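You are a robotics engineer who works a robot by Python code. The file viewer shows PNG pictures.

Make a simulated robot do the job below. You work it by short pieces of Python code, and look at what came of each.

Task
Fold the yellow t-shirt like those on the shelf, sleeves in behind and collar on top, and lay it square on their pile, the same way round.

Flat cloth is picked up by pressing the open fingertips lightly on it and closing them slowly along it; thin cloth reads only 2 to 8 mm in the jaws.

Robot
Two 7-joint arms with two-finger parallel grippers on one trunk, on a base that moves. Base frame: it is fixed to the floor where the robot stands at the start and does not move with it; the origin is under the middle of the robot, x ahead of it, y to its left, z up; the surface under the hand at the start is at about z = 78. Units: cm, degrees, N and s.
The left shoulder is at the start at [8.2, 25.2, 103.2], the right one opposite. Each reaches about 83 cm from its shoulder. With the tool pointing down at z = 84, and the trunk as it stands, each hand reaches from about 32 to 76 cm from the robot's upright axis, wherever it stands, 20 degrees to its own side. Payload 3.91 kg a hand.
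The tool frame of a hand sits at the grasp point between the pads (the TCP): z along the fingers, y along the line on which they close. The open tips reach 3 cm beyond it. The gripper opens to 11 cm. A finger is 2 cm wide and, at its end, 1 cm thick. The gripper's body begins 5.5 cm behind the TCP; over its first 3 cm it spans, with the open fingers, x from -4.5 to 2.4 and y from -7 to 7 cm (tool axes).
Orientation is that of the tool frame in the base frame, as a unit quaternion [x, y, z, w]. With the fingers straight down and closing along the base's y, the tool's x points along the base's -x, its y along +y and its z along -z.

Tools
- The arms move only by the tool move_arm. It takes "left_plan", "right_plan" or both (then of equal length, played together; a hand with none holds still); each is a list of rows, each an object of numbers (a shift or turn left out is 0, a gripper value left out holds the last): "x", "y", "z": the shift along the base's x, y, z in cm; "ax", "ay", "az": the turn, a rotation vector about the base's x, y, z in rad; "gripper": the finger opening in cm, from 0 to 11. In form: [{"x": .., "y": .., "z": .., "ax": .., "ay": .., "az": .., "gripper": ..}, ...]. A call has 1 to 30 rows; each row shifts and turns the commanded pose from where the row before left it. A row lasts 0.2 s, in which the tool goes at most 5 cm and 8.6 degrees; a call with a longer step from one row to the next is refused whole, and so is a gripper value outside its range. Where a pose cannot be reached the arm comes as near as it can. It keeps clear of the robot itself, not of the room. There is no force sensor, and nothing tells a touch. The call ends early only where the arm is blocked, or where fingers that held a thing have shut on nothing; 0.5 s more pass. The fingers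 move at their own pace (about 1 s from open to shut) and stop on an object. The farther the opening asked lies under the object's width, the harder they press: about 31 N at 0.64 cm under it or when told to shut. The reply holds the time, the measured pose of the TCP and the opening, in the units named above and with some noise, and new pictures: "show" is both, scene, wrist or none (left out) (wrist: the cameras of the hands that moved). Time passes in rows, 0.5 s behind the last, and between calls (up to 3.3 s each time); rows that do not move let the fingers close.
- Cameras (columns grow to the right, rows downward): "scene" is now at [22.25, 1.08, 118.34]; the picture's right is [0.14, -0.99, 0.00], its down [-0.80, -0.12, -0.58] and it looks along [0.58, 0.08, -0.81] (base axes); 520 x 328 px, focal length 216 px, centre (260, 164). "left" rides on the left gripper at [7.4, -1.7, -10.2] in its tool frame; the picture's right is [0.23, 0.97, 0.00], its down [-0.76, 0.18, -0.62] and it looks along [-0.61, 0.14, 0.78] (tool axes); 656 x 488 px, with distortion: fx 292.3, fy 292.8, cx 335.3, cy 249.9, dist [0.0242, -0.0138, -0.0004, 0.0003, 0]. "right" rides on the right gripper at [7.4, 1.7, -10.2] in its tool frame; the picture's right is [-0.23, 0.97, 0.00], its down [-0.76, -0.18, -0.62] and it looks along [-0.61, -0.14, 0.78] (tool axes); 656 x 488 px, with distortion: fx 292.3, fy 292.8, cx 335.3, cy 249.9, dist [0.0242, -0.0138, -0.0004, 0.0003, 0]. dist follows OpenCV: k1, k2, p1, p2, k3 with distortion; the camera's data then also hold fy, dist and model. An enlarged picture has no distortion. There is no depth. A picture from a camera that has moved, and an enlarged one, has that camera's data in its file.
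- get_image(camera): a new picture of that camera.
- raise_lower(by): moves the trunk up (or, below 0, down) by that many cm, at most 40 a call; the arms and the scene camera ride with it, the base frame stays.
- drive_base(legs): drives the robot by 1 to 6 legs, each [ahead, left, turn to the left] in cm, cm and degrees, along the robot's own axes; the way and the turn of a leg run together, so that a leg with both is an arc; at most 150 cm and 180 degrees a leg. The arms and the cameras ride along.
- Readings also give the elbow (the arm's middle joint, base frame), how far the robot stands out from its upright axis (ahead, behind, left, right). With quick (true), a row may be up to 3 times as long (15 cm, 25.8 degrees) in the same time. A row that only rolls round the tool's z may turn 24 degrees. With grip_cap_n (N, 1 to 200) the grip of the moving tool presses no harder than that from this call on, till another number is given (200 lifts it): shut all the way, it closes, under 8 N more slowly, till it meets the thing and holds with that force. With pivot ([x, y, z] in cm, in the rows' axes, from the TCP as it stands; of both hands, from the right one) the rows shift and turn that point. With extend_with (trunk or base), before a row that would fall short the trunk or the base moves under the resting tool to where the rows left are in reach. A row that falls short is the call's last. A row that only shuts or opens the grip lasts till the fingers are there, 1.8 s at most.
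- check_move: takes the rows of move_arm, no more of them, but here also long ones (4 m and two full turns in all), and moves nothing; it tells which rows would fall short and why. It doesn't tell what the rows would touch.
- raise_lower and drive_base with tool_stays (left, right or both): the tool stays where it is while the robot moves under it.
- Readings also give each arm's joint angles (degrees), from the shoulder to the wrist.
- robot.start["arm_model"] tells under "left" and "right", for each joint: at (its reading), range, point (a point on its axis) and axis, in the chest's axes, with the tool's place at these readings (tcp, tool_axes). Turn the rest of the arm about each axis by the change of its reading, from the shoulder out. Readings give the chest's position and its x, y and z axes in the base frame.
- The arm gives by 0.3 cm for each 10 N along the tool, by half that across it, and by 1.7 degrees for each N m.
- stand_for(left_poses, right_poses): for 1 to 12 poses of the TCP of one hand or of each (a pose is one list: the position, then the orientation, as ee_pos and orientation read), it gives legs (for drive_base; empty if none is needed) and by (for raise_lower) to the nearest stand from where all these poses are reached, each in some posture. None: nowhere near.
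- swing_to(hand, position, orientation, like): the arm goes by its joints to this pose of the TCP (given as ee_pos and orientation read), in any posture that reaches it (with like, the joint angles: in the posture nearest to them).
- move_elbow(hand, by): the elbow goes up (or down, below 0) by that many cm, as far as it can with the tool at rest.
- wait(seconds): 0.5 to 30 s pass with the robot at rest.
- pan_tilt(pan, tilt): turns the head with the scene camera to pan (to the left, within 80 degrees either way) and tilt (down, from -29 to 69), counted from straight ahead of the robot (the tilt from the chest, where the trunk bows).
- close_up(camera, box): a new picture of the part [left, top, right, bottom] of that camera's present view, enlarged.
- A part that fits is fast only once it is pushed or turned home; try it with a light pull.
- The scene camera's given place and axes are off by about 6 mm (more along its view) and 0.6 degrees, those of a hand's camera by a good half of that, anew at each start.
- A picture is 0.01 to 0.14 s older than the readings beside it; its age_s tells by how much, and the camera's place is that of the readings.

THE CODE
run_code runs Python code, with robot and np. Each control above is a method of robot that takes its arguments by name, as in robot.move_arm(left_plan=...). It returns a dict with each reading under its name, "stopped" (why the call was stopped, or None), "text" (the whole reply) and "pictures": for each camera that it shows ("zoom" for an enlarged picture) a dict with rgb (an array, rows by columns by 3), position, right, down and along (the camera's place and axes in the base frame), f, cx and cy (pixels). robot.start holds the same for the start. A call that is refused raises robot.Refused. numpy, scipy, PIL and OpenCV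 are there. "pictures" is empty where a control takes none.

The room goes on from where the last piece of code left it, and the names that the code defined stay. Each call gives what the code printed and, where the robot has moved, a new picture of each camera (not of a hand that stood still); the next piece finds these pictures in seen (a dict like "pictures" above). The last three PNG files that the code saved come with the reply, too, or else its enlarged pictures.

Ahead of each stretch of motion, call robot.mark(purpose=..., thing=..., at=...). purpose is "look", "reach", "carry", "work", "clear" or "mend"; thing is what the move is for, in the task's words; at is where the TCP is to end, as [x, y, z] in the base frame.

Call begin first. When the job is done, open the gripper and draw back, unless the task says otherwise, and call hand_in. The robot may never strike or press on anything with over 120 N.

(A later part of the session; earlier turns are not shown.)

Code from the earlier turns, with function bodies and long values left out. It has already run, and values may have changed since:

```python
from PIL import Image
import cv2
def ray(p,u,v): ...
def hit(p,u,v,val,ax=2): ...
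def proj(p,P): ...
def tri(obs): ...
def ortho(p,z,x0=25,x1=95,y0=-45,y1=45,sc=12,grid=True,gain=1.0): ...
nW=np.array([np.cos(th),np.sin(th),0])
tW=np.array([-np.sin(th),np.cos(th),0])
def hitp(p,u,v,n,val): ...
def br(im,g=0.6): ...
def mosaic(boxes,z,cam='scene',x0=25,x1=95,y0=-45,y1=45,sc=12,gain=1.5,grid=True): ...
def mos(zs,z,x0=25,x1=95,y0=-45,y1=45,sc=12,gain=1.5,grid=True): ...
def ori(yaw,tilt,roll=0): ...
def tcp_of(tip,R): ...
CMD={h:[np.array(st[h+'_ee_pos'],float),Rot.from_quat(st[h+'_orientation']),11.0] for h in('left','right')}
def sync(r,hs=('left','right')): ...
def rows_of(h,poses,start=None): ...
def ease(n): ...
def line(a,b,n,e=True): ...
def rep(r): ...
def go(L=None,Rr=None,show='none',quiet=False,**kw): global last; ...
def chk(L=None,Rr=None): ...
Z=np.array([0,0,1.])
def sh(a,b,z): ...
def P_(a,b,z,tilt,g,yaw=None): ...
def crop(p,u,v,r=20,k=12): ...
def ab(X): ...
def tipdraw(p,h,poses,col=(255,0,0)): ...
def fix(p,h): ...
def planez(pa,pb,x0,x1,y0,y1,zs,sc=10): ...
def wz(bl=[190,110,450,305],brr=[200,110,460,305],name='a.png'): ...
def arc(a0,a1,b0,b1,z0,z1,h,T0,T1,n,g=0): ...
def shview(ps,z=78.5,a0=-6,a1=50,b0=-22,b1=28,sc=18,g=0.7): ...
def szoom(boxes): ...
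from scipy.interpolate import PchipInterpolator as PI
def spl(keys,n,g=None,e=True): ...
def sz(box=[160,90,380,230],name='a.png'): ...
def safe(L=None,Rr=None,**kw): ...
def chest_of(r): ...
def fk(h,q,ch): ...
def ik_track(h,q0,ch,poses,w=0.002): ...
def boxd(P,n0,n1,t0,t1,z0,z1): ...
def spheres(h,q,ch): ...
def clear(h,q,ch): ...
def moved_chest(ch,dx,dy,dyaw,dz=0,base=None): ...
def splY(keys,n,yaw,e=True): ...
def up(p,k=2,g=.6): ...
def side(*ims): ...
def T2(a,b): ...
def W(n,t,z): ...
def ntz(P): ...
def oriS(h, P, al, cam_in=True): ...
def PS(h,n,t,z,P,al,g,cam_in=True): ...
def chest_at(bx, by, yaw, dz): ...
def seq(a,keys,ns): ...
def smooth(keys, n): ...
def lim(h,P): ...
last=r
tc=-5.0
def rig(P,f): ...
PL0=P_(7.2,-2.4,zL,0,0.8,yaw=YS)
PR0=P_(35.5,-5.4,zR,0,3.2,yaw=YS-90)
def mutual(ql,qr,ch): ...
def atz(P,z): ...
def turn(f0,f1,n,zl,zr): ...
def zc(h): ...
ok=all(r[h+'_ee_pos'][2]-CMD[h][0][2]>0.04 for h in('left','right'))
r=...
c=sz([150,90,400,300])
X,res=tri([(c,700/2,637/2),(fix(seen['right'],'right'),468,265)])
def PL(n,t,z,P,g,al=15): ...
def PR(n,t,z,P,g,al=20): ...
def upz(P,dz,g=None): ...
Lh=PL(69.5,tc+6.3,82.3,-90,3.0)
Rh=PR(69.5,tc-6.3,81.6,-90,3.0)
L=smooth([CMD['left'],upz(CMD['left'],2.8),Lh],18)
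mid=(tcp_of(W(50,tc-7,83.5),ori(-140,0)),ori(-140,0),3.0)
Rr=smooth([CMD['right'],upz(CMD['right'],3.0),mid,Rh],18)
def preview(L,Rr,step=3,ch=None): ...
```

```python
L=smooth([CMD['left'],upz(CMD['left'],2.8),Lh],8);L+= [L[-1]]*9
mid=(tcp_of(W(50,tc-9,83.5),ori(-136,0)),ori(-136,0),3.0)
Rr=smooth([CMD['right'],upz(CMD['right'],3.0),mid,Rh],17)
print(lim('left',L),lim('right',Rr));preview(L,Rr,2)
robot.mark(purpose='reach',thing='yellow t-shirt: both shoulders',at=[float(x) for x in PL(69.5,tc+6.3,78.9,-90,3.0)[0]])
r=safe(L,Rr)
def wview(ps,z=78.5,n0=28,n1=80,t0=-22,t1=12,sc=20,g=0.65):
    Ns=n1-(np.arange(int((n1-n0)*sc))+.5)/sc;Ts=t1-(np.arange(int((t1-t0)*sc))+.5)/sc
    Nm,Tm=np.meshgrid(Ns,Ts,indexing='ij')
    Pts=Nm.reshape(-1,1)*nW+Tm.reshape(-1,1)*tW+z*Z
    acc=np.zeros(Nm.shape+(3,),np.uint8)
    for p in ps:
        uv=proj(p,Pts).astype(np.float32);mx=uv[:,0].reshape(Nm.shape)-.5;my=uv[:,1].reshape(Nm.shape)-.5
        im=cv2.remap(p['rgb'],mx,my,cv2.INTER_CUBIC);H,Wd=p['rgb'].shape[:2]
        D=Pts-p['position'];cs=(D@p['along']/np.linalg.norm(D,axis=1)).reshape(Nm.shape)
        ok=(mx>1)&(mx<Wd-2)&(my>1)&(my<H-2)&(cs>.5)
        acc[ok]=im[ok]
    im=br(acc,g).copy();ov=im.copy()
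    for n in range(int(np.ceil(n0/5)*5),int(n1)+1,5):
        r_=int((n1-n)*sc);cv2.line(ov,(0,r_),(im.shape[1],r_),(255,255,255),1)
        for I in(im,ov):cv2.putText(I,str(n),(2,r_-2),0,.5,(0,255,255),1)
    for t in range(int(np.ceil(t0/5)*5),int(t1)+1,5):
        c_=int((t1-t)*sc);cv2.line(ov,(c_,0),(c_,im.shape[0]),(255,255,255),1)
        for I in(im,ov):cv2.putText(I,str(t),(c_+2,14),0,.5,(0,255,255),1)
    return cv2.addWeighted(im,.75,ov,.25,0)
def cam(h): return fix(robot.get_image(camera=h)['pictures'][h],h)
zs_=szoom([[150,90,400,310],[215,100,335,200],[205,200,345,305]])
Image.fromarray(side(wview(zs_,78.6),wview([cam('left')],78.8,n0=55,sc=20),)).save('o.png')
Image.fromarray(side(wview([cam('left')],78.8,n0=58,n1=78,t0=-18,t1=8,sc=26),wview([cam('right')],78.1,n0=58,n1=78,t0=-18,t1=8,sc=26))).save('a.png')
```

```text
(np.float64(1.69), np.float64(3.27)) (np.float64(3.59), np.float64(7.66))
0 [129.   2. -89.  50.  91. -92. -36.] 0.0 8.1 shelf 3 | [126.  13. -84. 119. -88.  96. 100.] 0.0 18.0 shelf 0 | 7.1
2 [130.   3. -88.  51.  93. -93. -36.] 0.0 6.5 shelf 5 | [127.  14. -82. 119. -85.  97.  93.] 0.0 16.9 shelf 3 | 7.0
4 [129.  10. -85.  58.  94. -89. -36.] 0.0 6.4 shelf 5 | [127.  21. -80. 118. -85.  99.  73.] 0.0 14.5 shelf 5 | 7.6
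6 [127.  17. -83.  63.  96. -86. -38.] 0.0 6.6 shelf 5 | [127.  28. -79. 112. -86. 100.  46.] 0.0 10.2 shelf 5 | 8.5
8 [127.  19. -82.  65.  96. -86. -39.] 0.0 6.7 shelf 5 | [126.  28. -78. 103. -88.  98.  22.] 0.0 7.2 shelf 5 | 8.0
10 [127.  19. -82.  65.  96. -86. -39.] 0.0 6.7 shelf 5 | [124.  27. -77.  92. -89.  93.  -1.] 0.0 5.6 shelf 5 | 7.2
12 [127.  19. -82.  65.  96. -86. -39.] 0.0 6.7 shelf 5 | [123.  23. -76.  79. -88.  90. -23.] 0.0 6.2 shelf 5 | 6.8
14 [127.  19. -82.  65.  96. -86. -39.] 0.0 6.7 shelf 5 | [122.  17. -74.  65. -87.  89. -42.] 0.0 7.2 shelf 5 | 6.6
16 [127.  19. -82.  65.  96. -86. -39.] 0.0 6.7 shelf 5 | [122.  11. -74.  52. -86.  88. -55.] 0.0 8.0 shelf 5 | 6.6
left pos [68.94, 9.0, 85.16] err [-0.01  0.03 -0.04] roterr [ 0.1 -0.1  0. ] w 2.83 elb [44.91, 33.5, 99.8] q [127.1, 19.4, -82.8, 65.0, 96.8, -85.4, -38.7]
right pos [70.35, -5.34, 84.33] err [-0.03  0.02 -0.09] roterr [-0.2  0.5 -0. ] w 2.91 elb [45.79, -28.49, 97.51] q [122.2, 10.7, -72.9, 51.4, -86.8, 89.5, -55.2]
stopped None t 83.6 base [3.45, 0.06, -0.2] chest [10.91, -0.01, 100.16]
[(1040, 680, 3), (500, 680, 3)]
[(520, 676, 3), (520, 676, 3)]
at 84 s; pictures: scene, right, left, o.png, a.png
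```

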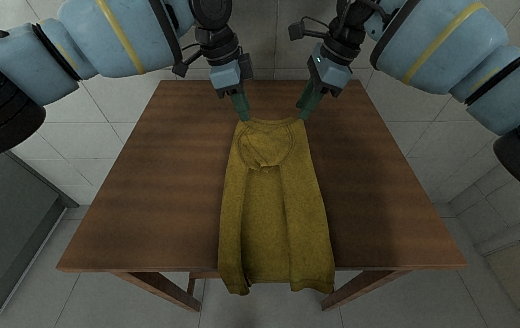

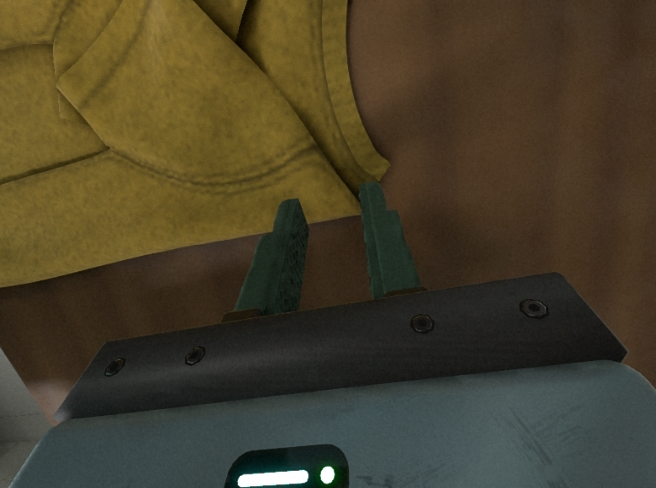

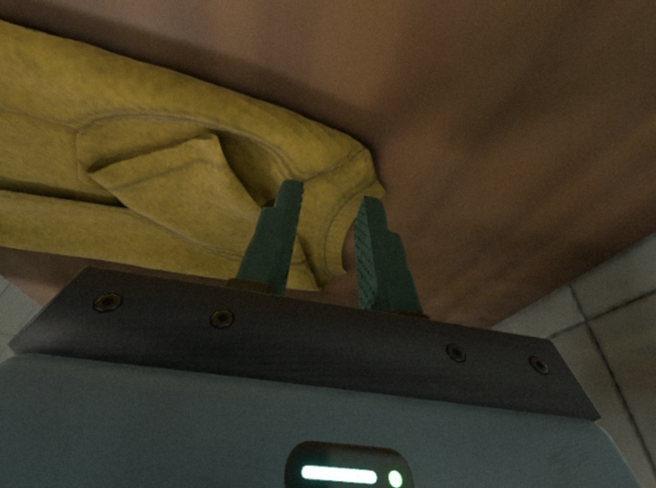

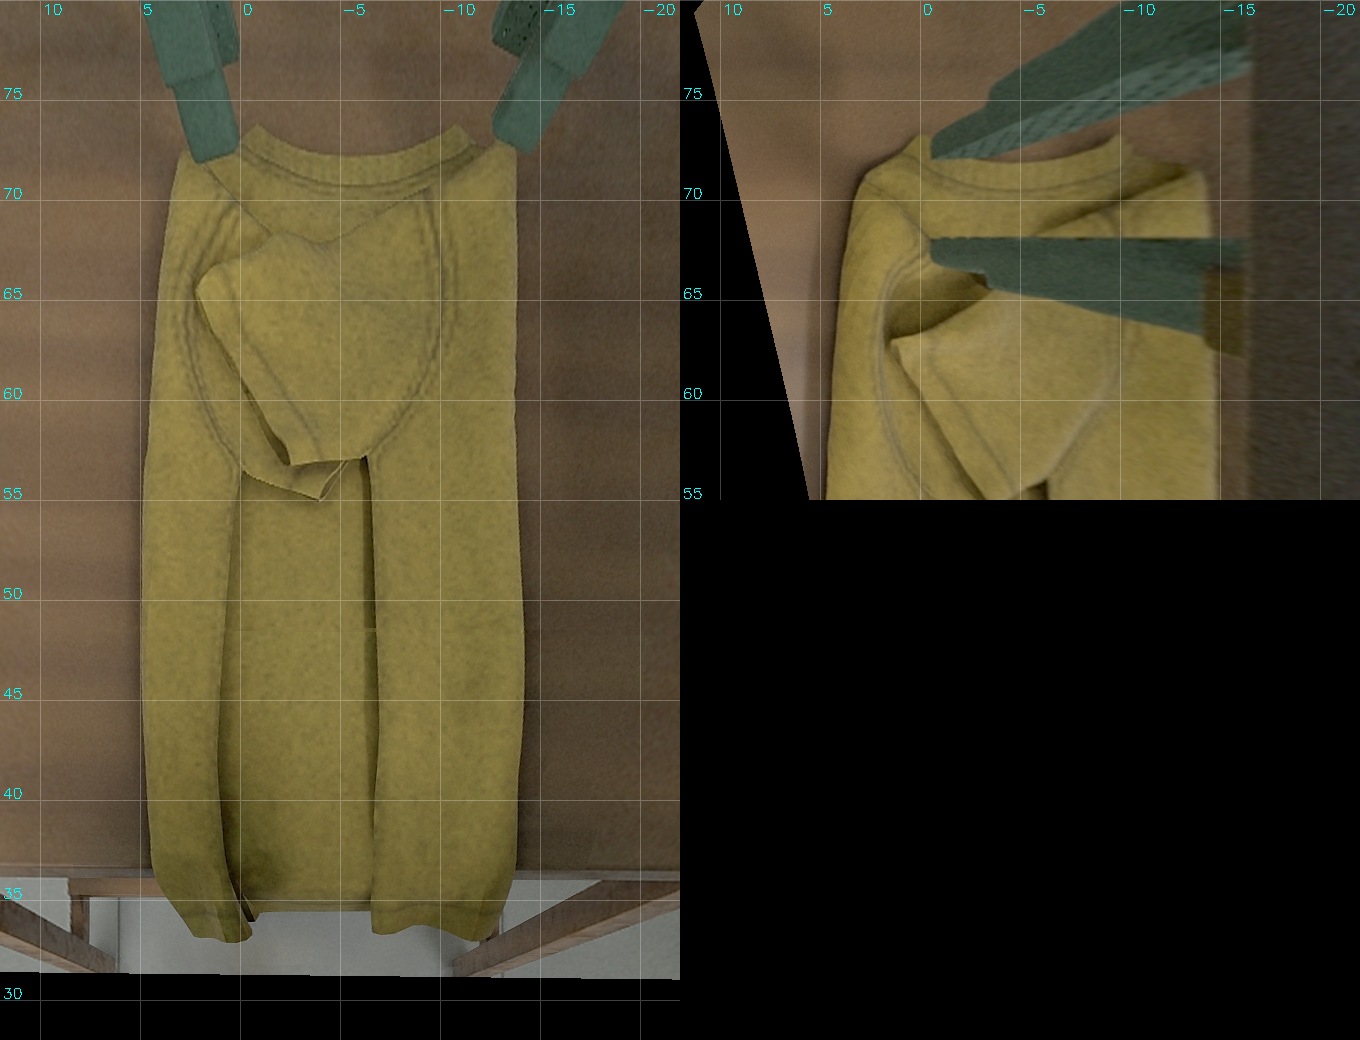

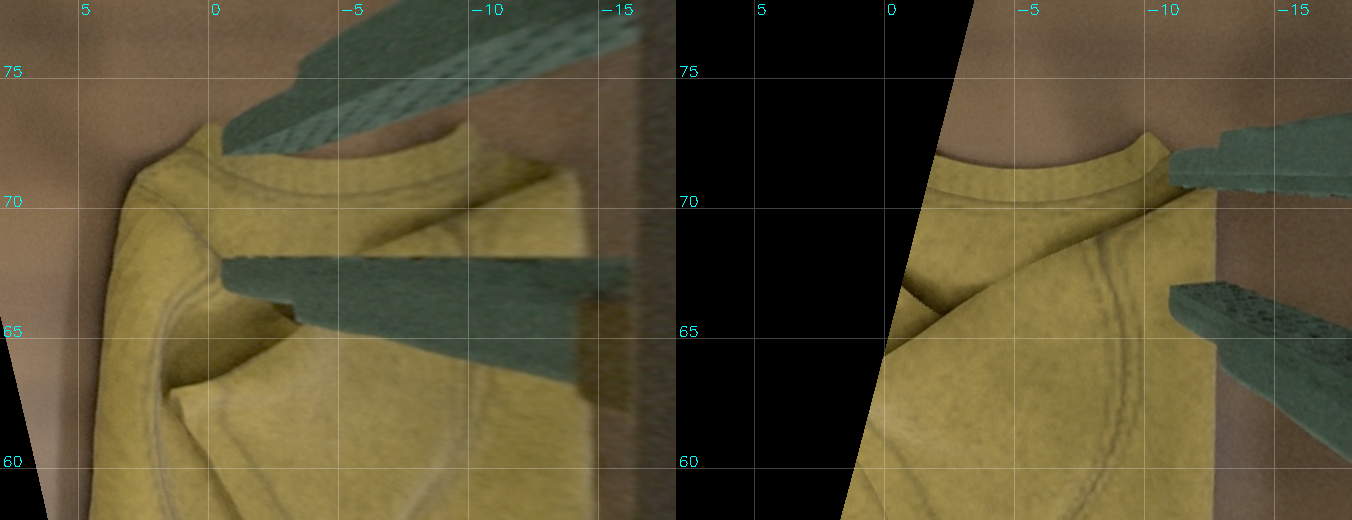

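```python
nL,tL,nR,tR=68.75,1.45,68.45,-11.05
r=safe(line(CMD['left'],PL(nL,tL,78.9,-91,2.9),4),line(CMD['right'],PR(nR,tR,78.1,-91,2.9),4))
a,b=wz([210,110,450,290],[210,110,450,290])
```

```text
left pos [68.35, 9.12, 81.96] err [0.11 0.07 0.16] roterr [-0.2  0.1  0. ] w 2.83 elb [44.69, 34.08, 98.4] q [124.9, 20.5, -84.8, 66.7, 97.1, -82.4, -38.5]
right pos [69.34, -5.19, 80.98] err [-0.02  0.02  0.06] roterr [-0.2  0.5 -0.1] w 2.91 elb [45.49, -29.4, 95.5] q [118.9, 12.1, -73.7, 55.1, -87.6, 87.3, -53.6]
stopped None t 84.9 base [3.46, 0.06, -0.2] chest [10.89, -0.01, 100.12]
at 85 s; pictures: scene, right, left, a.png
```

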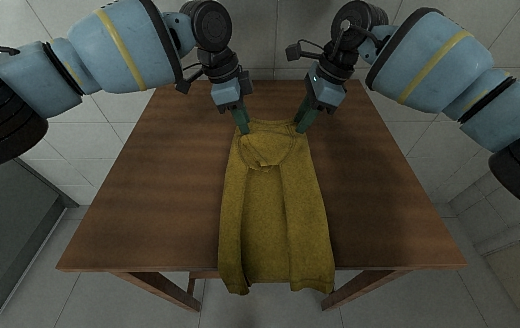

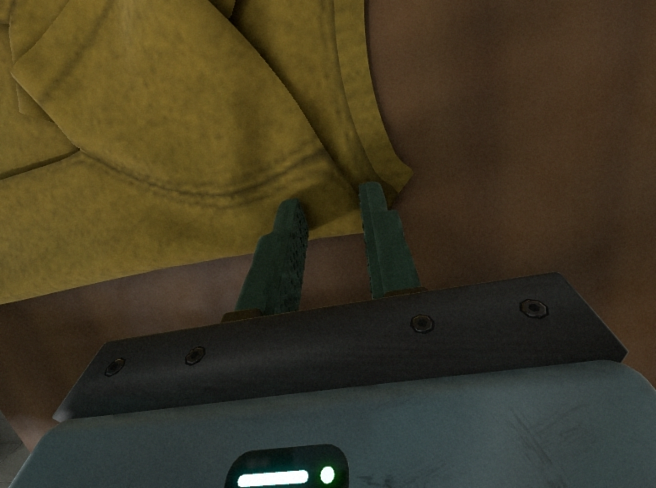

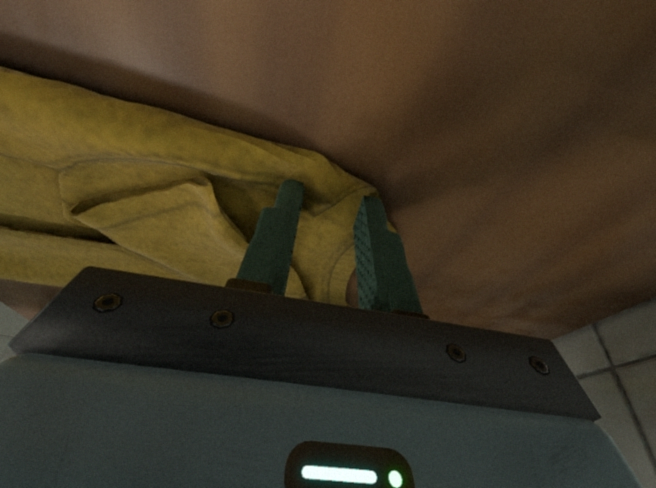

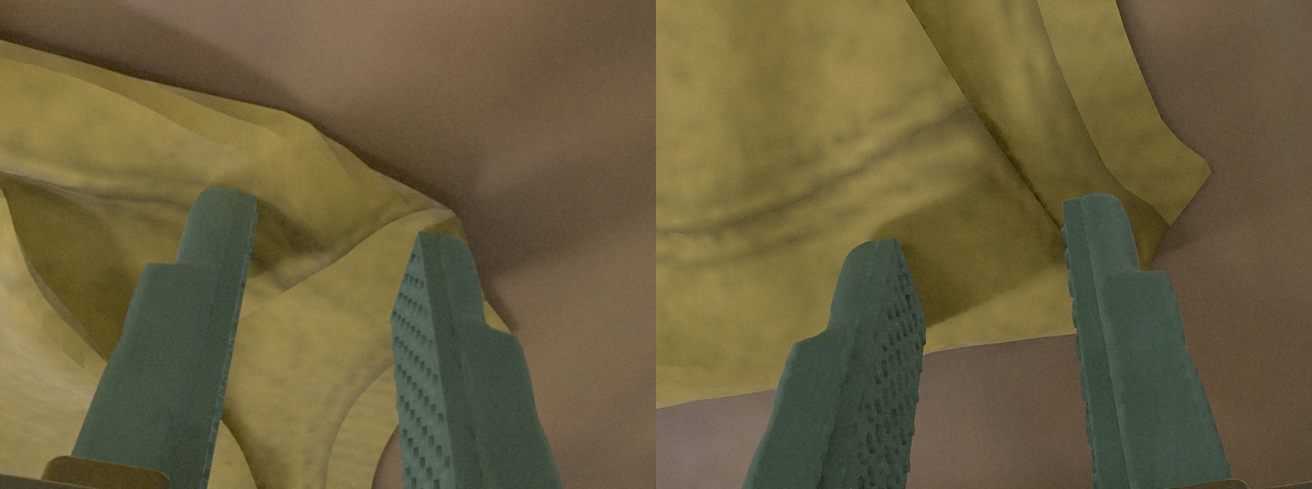

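```python
gs=[2.85,2.5,2.15,1.8,1.45,1.1,0.75,0.3,0,0]
L=[PL(nL-(2.85-max(g,.5))*.4,tL,78.83,-91,g) for g in gs]
Rr=[PR(nR-(2.85-max(g,.5))*.4,tR,77.95,-91,g) for g in gs]
r=safe(L,Rr)
a,b=wz([180,80,480,305],[180,80,480,305])
c=sz([215,100,335,175],name='b.png')
```

```text
left pos [67.35, 9.06, 81.99] err [0.05 0.1  0.26] roterr [-0.7 -0.   0.1] w 0.22 elb [44.49, 34.9, 98.29] q [124.6, 22.0, -84.5, 70.2, 96.9, -82.1, -36.4]
right pos [68.43, -5.24, 80.99] err [0.01 0.07 0.22] roterr [ 0.   0.2 -0.1] w 0.17 elb [45.3, -30.51, 95.1] q [118.2, 14.2, -73.6, 59.7, -87.7, 86.7, -51.3]
stopped None t 93.5 base [3.45, 0.06, -0.2] chest [10.87, -0.01, 100.11]
at 94 s; pictures: scene, right, left, a.png, b.png
```

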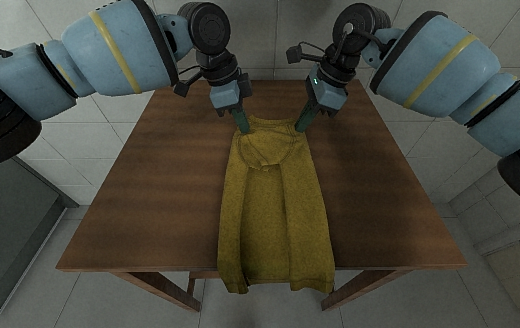

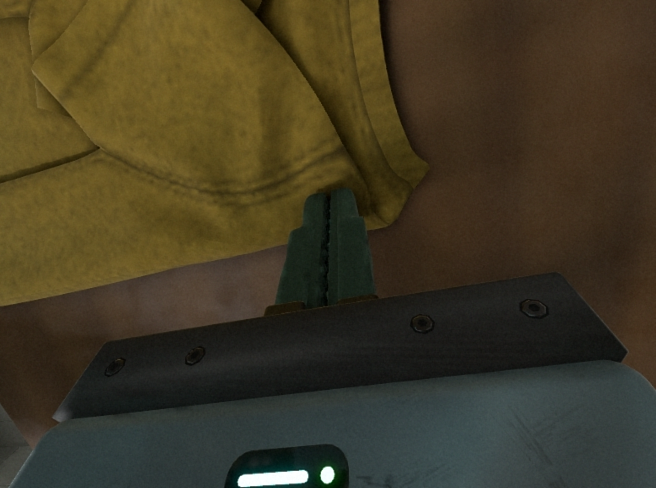

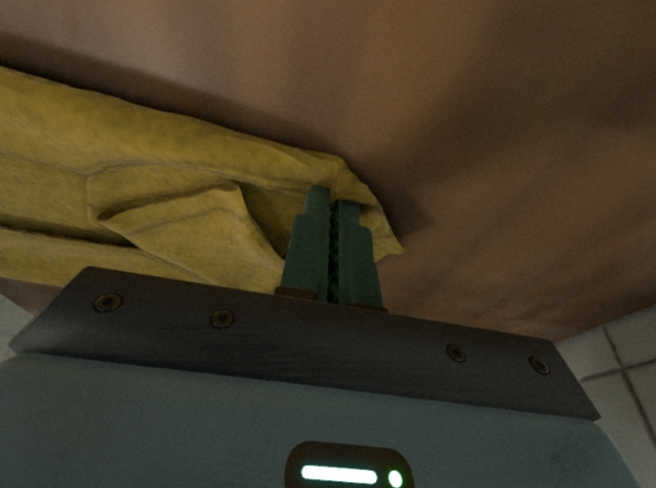

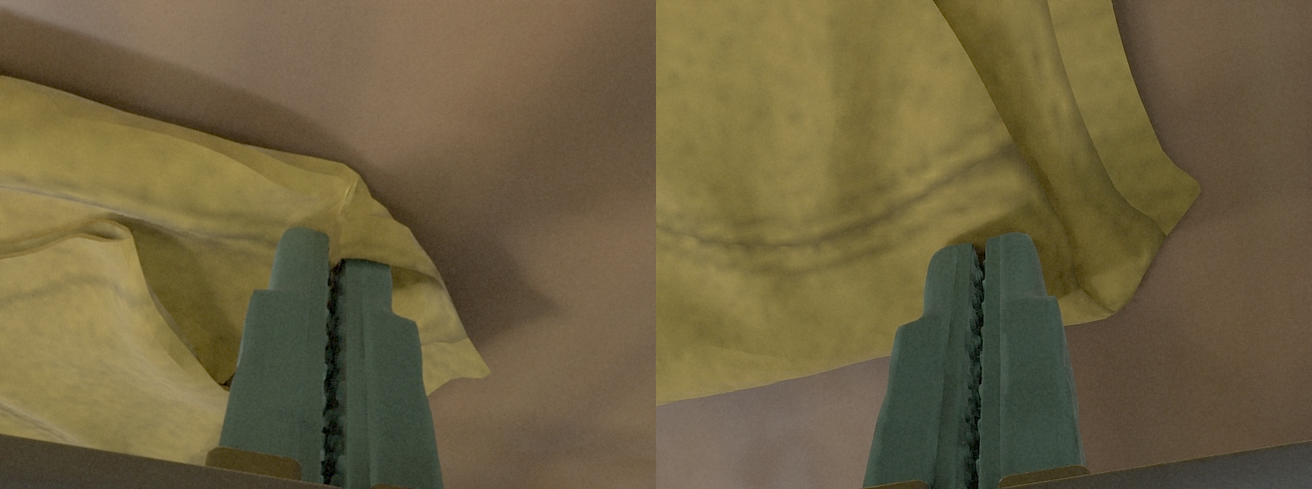

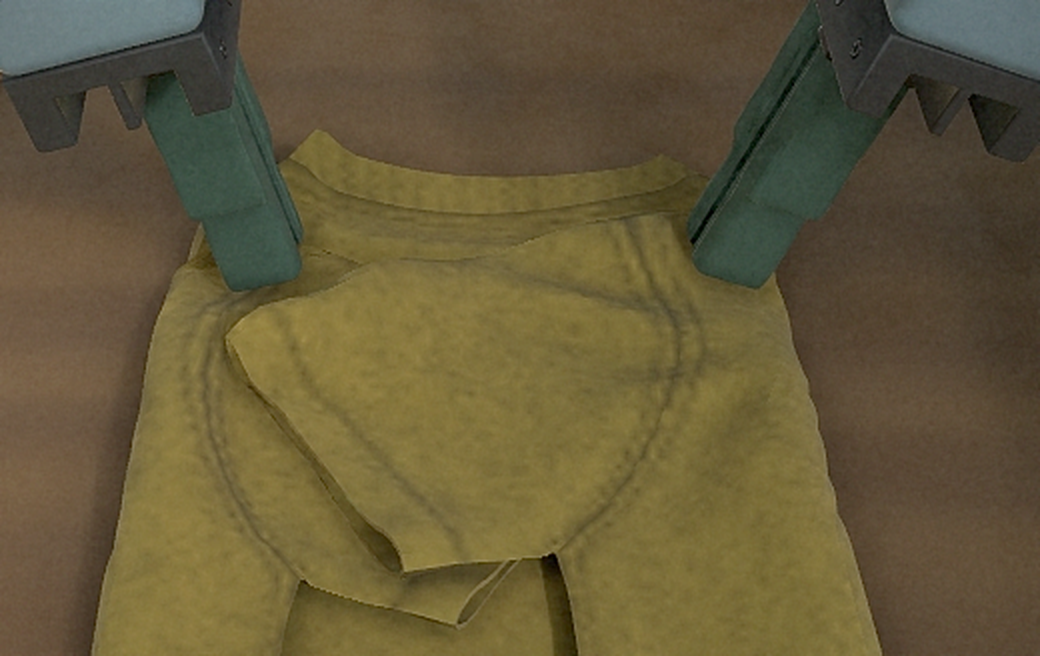

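```python
L=line(CMD['left'],PL(nL-1.2,tL,81.2,-90,0),3);Rr=line(CMD['right'],PR(nR-1.2,tR,80.3,-90,0),3)
r=safe(L,Rr)
a,b=wz([180,80,480,305],[180,80,480,305])
c=sz([215,100,335,175],name='b.png')
```

```text
left pos [67.04, 9.0, 84.04] err [ 0.05  0.08 -0.06] roterr [-0.2  0.2  0.2] w 0.22 elb [44.38, 35.2, 99.21] q [126.3, 22.5, -83.6, 71.9, 96.9, -83.7, -34.9]
right pos [68.08, -5.27, 82.92] err [-0.04  0.07 -0.2 ] roterr [-0.2  0.5 -0. ] w 0.0 elb [45.29, -31.0, 96.0] q [119.7, 15.0, -73.1, 62.0, -87.3, 87.8, -49.6]
stopped None t 94.7 base [3.45, 0.06, -0.2] chest [10.95, 0.0, 100.12]
at 95 s; pictures: scene, right, left, a.png, b.png
```

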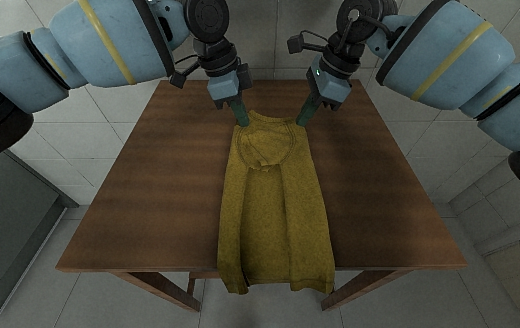

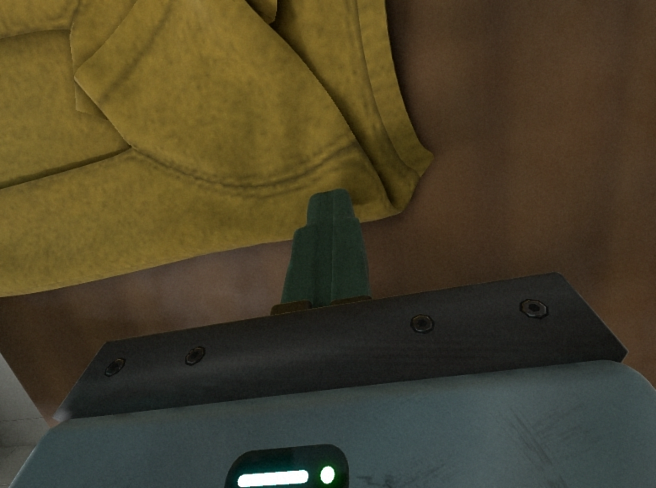

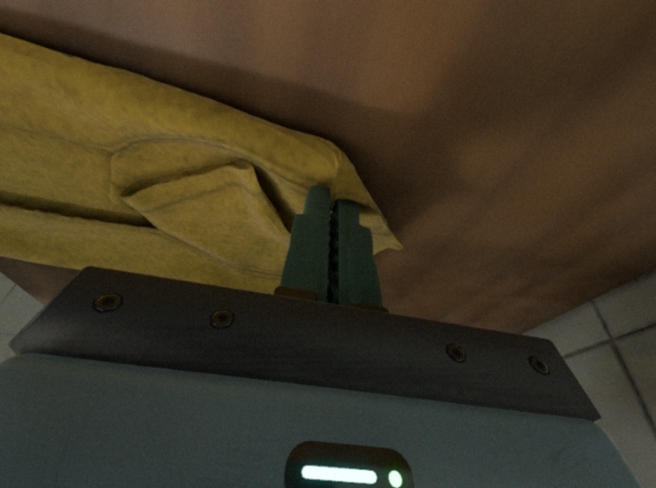

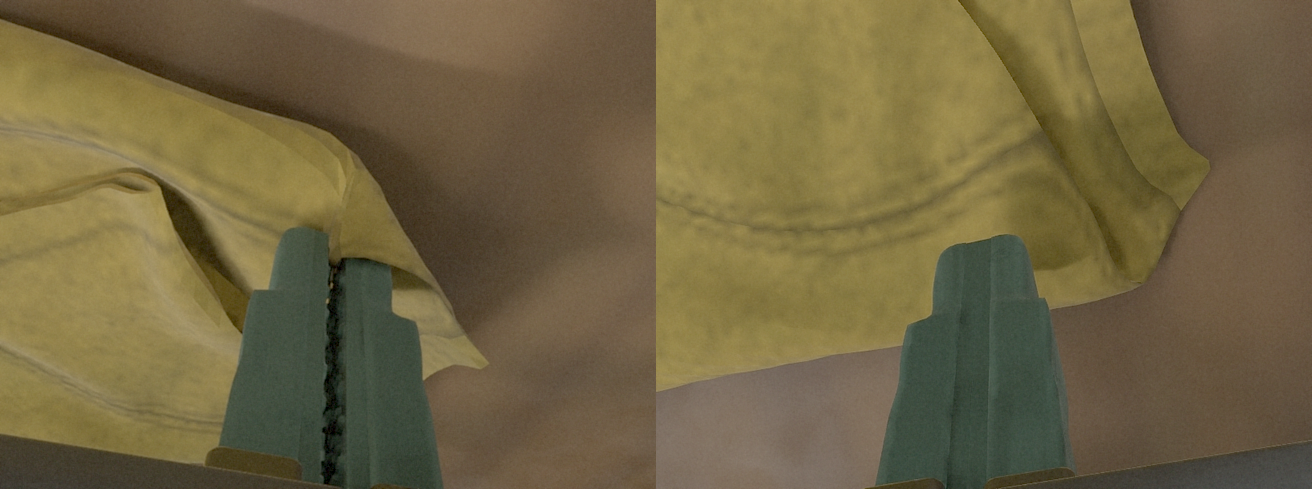

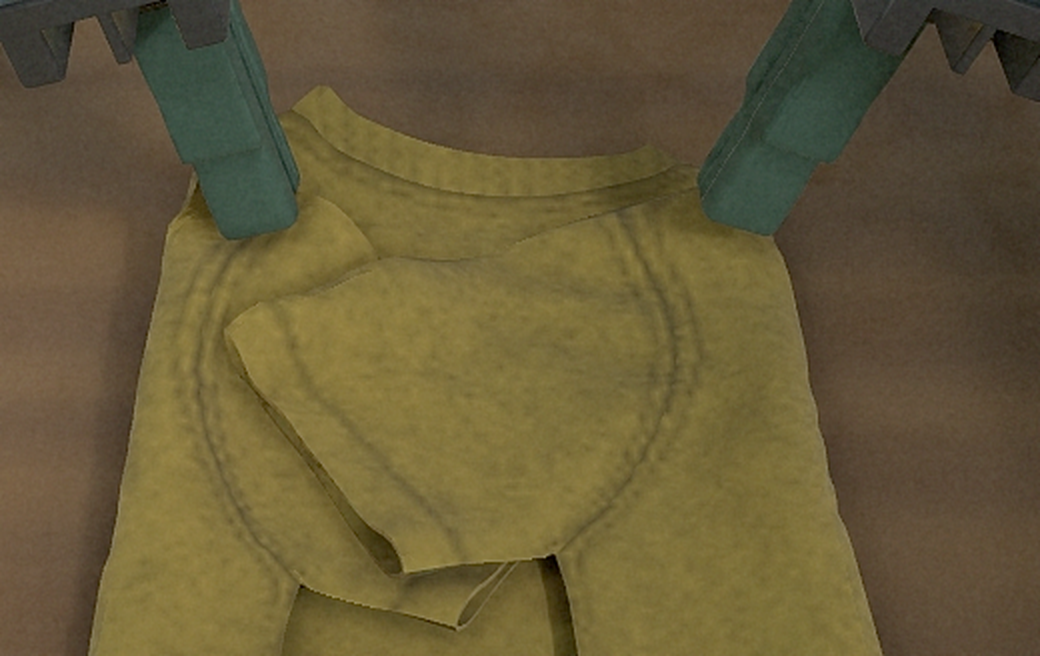

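```python
pr=cam('right')
Image.fromarray(side(wview([pr],77.9,n0=62,n1=76,t0=-16,t1=-2,sc=45),wview([pr],78.7,n0=62,n1=76,t0=-16,t1=-2,sc=45))).save('a.png')
```

```text
[(630, 630, 3), (630, 630, 3)]
at 95 s; pictures: a.png
```

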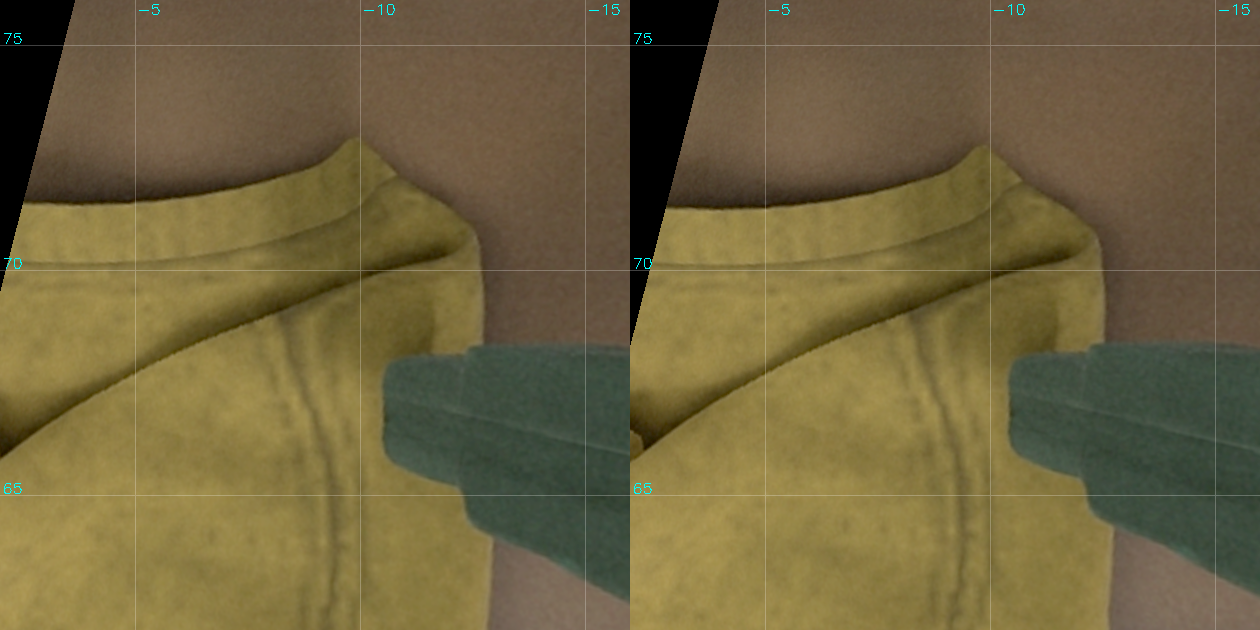

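```python
robot.mark(purpose='mend',thing='yellow t-shirt: take the right shoulder again',at=[float(x) for x in PR(68.9,-10.1,77.9,-93,0,15)[0]])
nR,tR=68.95,-10.1
Rr=line(CMD['right'],PR(nR,tR,80.0,-93,3.4,15),4)+line(PR(nR,tR,80.0,-93,3.4,15),PR(nR,tR,77.8,-93,3.4,15),3)
r=safe(None,Rr)
b=robot.close_up(camera='right',box=[210,110,450,290])['pictures']['zoom'];Image.fromarray(up(b,1.5)).save('a.png')
```

```text
left pos [66.99, 8.99, 84.09] err [-0.    0.07 -0.01] roterr [-0.2  0.2 -0. ] w 0.22 elb [44.38, 35.2, 99.21] q [126.2, 22.5, -83.6, 71.9, 96.9, -83.7, -34.9]
right pos [69.82, -3.89, 80.86] err [-0.02  0.07  0.17] roterr [-0.1  0.3 -0.1] w 3.39 elb [45.9, -25.83, 96.61] q [121.1, 6.0, -76.1, 46.7, -88.9, 90.4, -55.0]
stopped None t 96.4 base [3.45, 0.06, -0.2] chest [10.87, 0.0, 100.14]
at 96 s; pictures: scene, right, a.png
```

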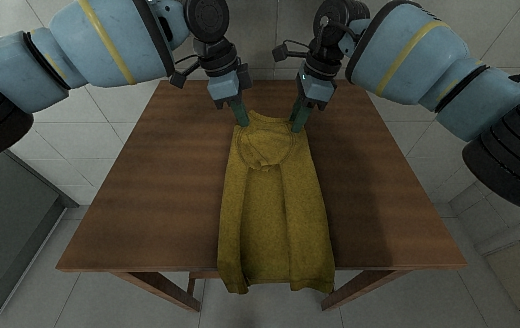

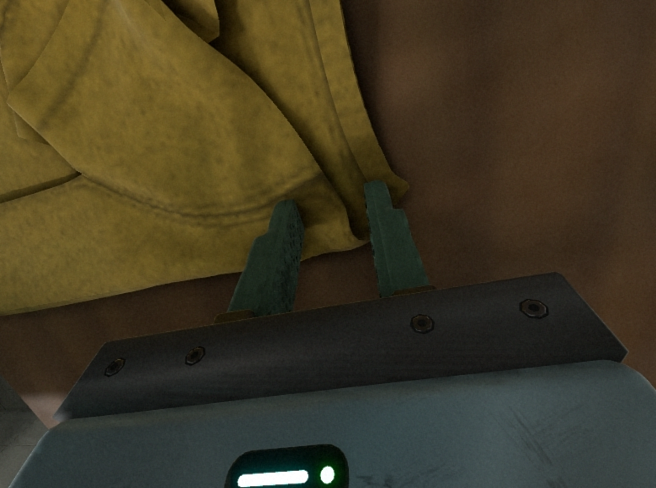

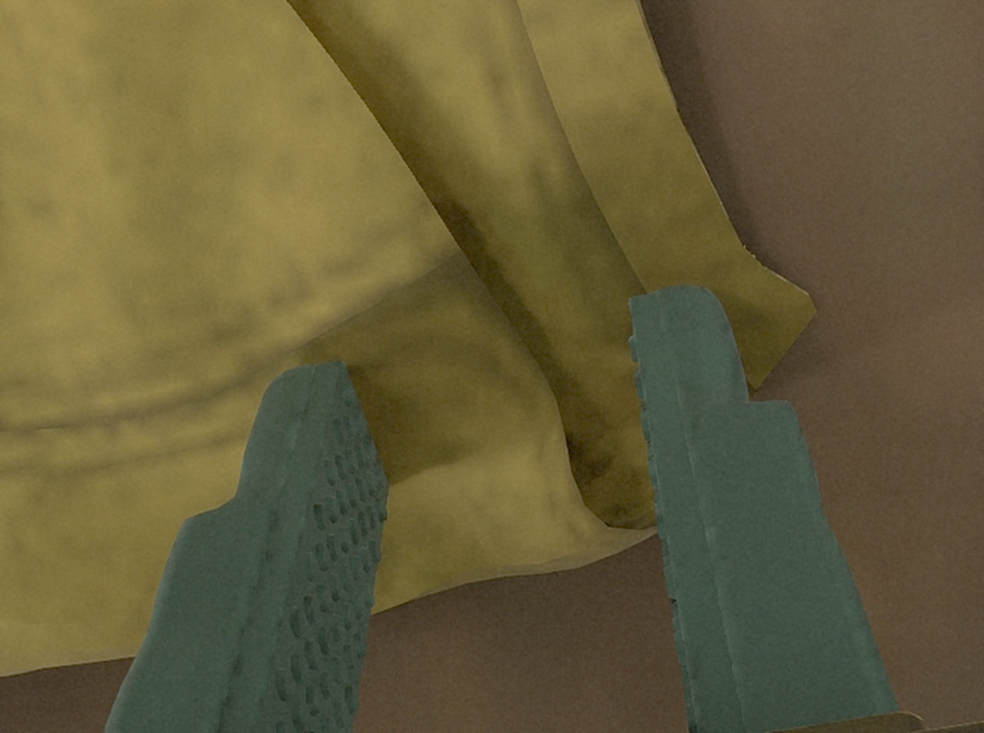

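```python
gs=[2.9,2.4,1.9,1.4,0.9,0.4,0]
Rr=[PR(nR-(3.4-max(g,.3))*.4,tR,77.78,-93,g,15) for g in gs]
r=safe(None,Rr)
if r['right_width']>0.15:
    r=safe(None,line(CMD['right'],PR(67.4,tR,80.4,-90,0,15),3))
a,b=wz([180,80,480,305],[180,80,480,305])
c=sz([215,100,335,175],name='b.png')
```

```text
left pos [67.01, 9.0, 84.06] err [ 0.02  0.08 -0.04] roterr [-0.3  0.3  0.1] w 0.22 elb [44.38, 35.2, 99.21] q [126.2, 22.5, -83.6, 71.9, 96.9, -83.7, -34.9]
right pos [68.7, -4.05, 80.91] err [0.09 0.03 0.24] roterr [ 0.1  0.3 -0. ] w 0.42 elb [45.8, -27.41, 96.19] q [120.4, 8.8, -75.9, 52.8, -88.7, 90.2, -51.8]
stopped None t 98.2 base [3.45, 0.06, -0.2] chest [10.9, 0.01, 100.13]
left pos [67.04, 9.0, 84.05] err [ 0.05  0.08 -0.05] roterr [-0.1  0.3  0.2] w 0.22 elb [44.38, 35.2, 99.21] q [126.3, 22.5, -83.6, 71.9, 96.9, -83.7, -34.9]
right pos [68.17, -4.05, 83.14] err [ 0.02  0.08 -0.16] roterr [-0.1  0.5 -0.2] w 0.42 elb [45.71, -28.89, 97.1] q [121.8, 11.4, -75.4, 59.2, -89.4, 89.8, -48.1]
stopped None t 99.3 base [3.45, 0.06, -0.2] chest [10.94, -0.02, 100.11]
at 99 s; pictures: scene, right, a.png, b.png
```

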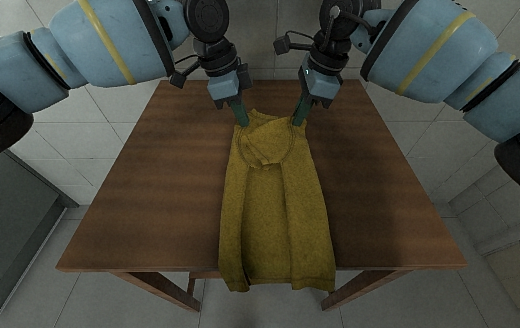

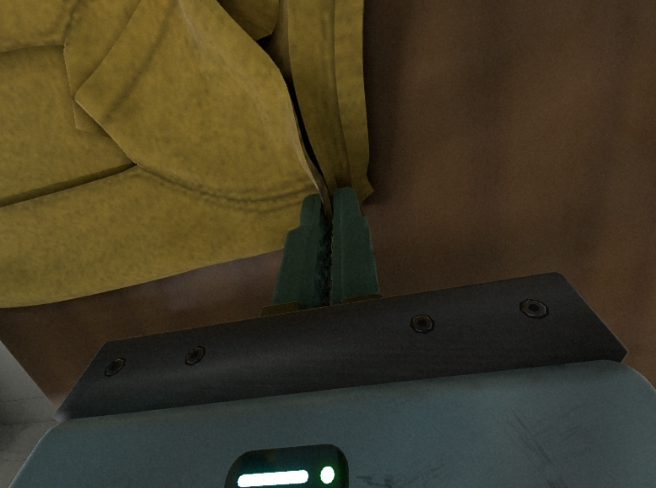

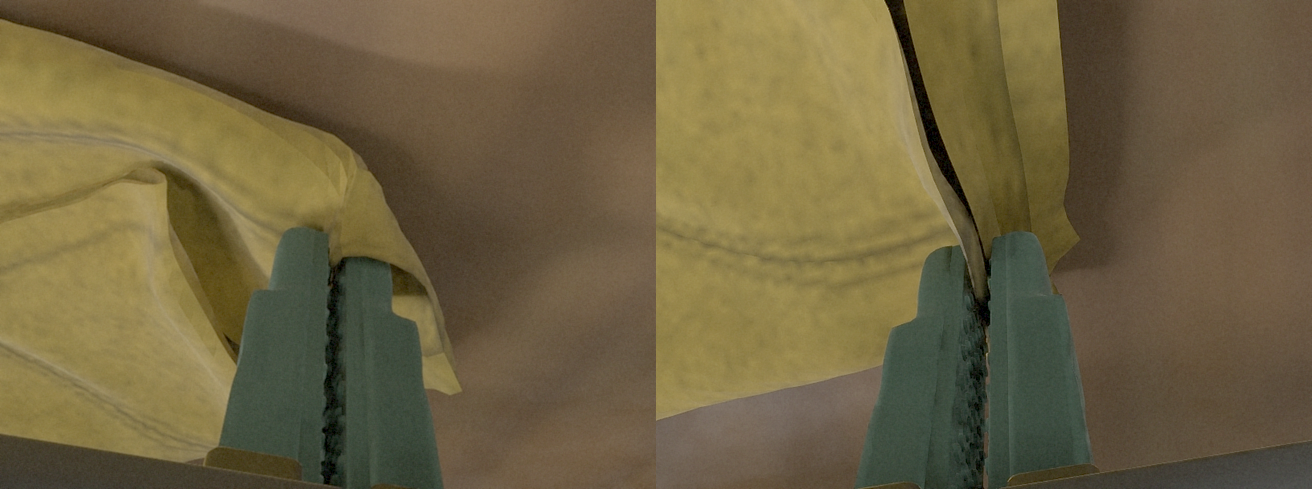

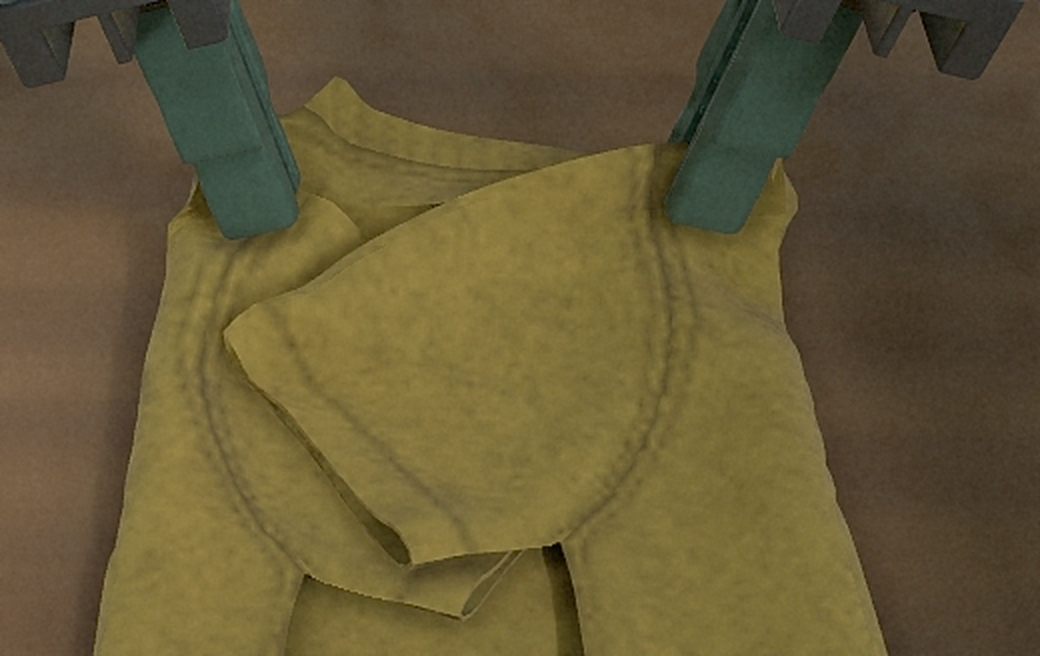

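```python
def both(keys,n,e=True):
    # keys: n, height over table, pitch, grip
    K=np.array(keys,float);f=PI(np.linspace(0,1,len(K)),K,axis=0);ts=ease(n) if e else np.arange(1,n+1)/n
    L=[PL(f(x)[0],tL,78.55+f(x)[1],f(x)[2],max(0,f(x)[3]),aLl) for x in ts]
    Rr=[PR(f(x)[0],tR,77.75+f(x)[1],f(x)[2],max(0,f(x)[3]),aRr) for x in ts]
    return L,Rr
aLl,aRr=15,15
L,Rr=both([(67.45,2.65,-90,0),(63.5,6,-74,0),(58.5,9,-60,0),(53,10,-50,0)],12)
print(lim('left',L),lim('right',Rr));preview(L,Rr,3)
robot.mark(purpose='work',thing='yellow t-shirt: fold it in half, collar onto the hem',at=[float(x) for x in PL(39.5,tL,81,-25,0)[0]])
r=safe(L,Rr)
c=sz([170,120,390,305])
```

```text
(np.float64(2.12), np.float64(4.85)) (np.float64(2.12), np.float64(4.85))
0 [127.  24. -84.  76.  95. -82. -32.] 0.0 7.4 shelf 5 | [122.  14. -75.  65. -91.  88. -46.] 0.0 8.2 shelf 5 | 4.3
3 [130.  30. -84.  96.  86. -78. -20.] 0.0 5.6 shelf 5 | [122.  23. -75.  87. -98.  83. -34.] 0.0 6.4 shelf 5 | 4.3
6 [133.  35. -85. 116.  72. -79.  -5.] 0.0 8.9 shelf 5 | [ 123.   31.  -75.  111. -110.   81.  -20.] 0.0 9.4 shelf 5 | 4.2
9 [135.  35. -86. 130.  62. -84.   7.] 0.0 13.4 shelf 1 | [ 123.   34.  -75.  127. -120.   83.  -10.] 0.0 14.5 shelf 7 | 4.2
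11 [135.  35. -86. 135.  60. -87.  12.] 0.0 13.2 shelf 0 | [ 122.   35.  -75.  132. -123.   85.   -6.] 0.0 15.7 shelf 7 | 4.2
left pos [50.7, 7.38, 90.7] err [ 0.04  0.09 -0.07] roterr [-0.2  0.3 -0.1] w 0.22 elb [40.91, 42.0, 104.3] q [136.4, 35.3, -87.9, 135.0, 59.7, -84.8, 12.2]
right pos [51.95, -5.69, 89.78] err [-0.01  0.05 -0.19] roterr [-0.1  0.4 -0.1] w 0.42 elb [41.31, -42.12, 98.48] q [123.8, 35.4, -77.5, 131.8, -122.7, 83.1, -5.3]
stopped None t 102.1 base [3.45, 0.06, -0.2] chest [10.88, 0.01, 100.28]
at 102 s; pictures: scene, right, left, a.png
```

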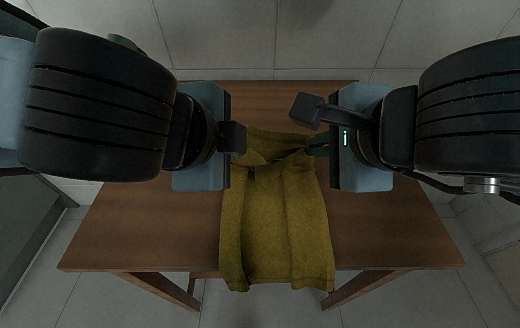

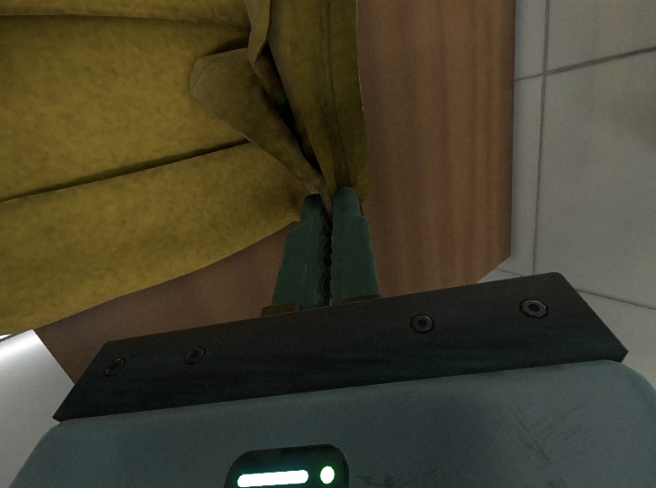

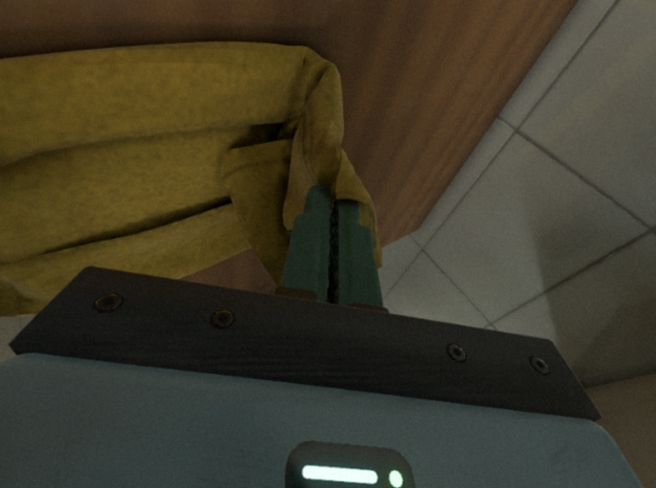

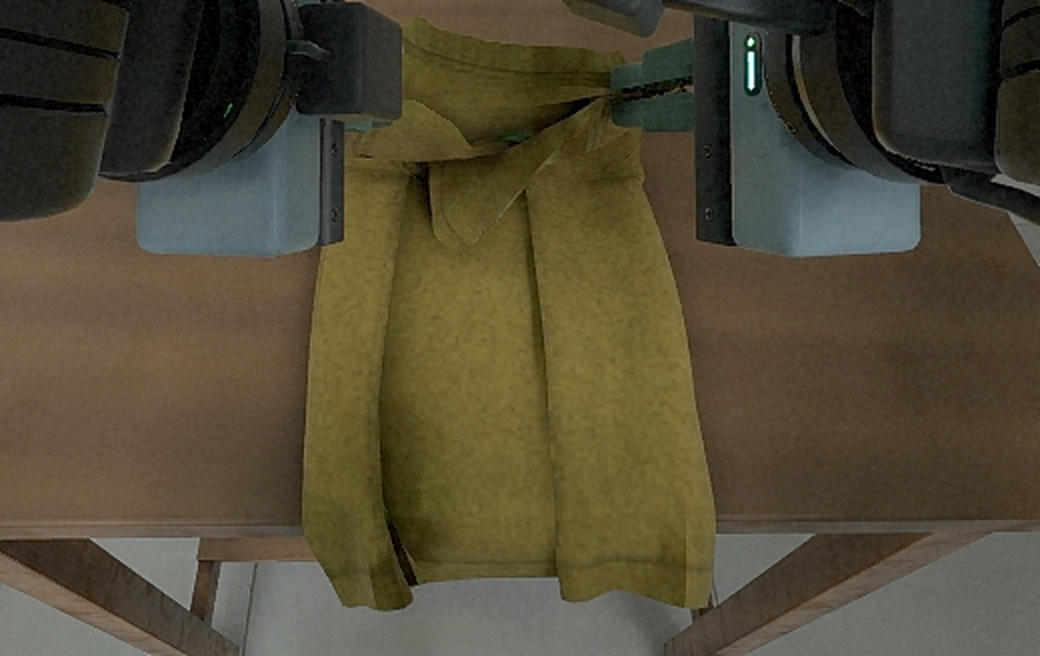

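```python
r=robot.drive_base(legs=[[-21.8,-6,5.9]],tool_stays='both');last=r;rep(r);print(r['stands out'])
c=sz([190,100,330,220])
```

```text
left pos [50.81, 7.29, 90.67] err [ 0.15 -0.   -0.1 ] roterr [-0.2  0.  -0.4] w 0.22 elb [18.2, 34.1, 102.01] q [131.4, 26.4, -87.9, 86.0, 67.1, -61.4, -30.1]
right pos [52.1, -5.78, 89.79] err [ 0.14 -0.04 -0.18] roterr [-0.4  0.4 -0.2] w 0.42 elb [26.32, -38.41, 98.7] q [124.5, 23.3, -79.0, 84.9, -119.6, 67.8, -31.0]
stopped None t 107.5 base [-17.74, -7.34, 5.7] chest [-10.46, -6.28, 100.27]
[72.0, 32.0, 44.0, 43.0]
at 108 s; pictures: scene, a.png
```

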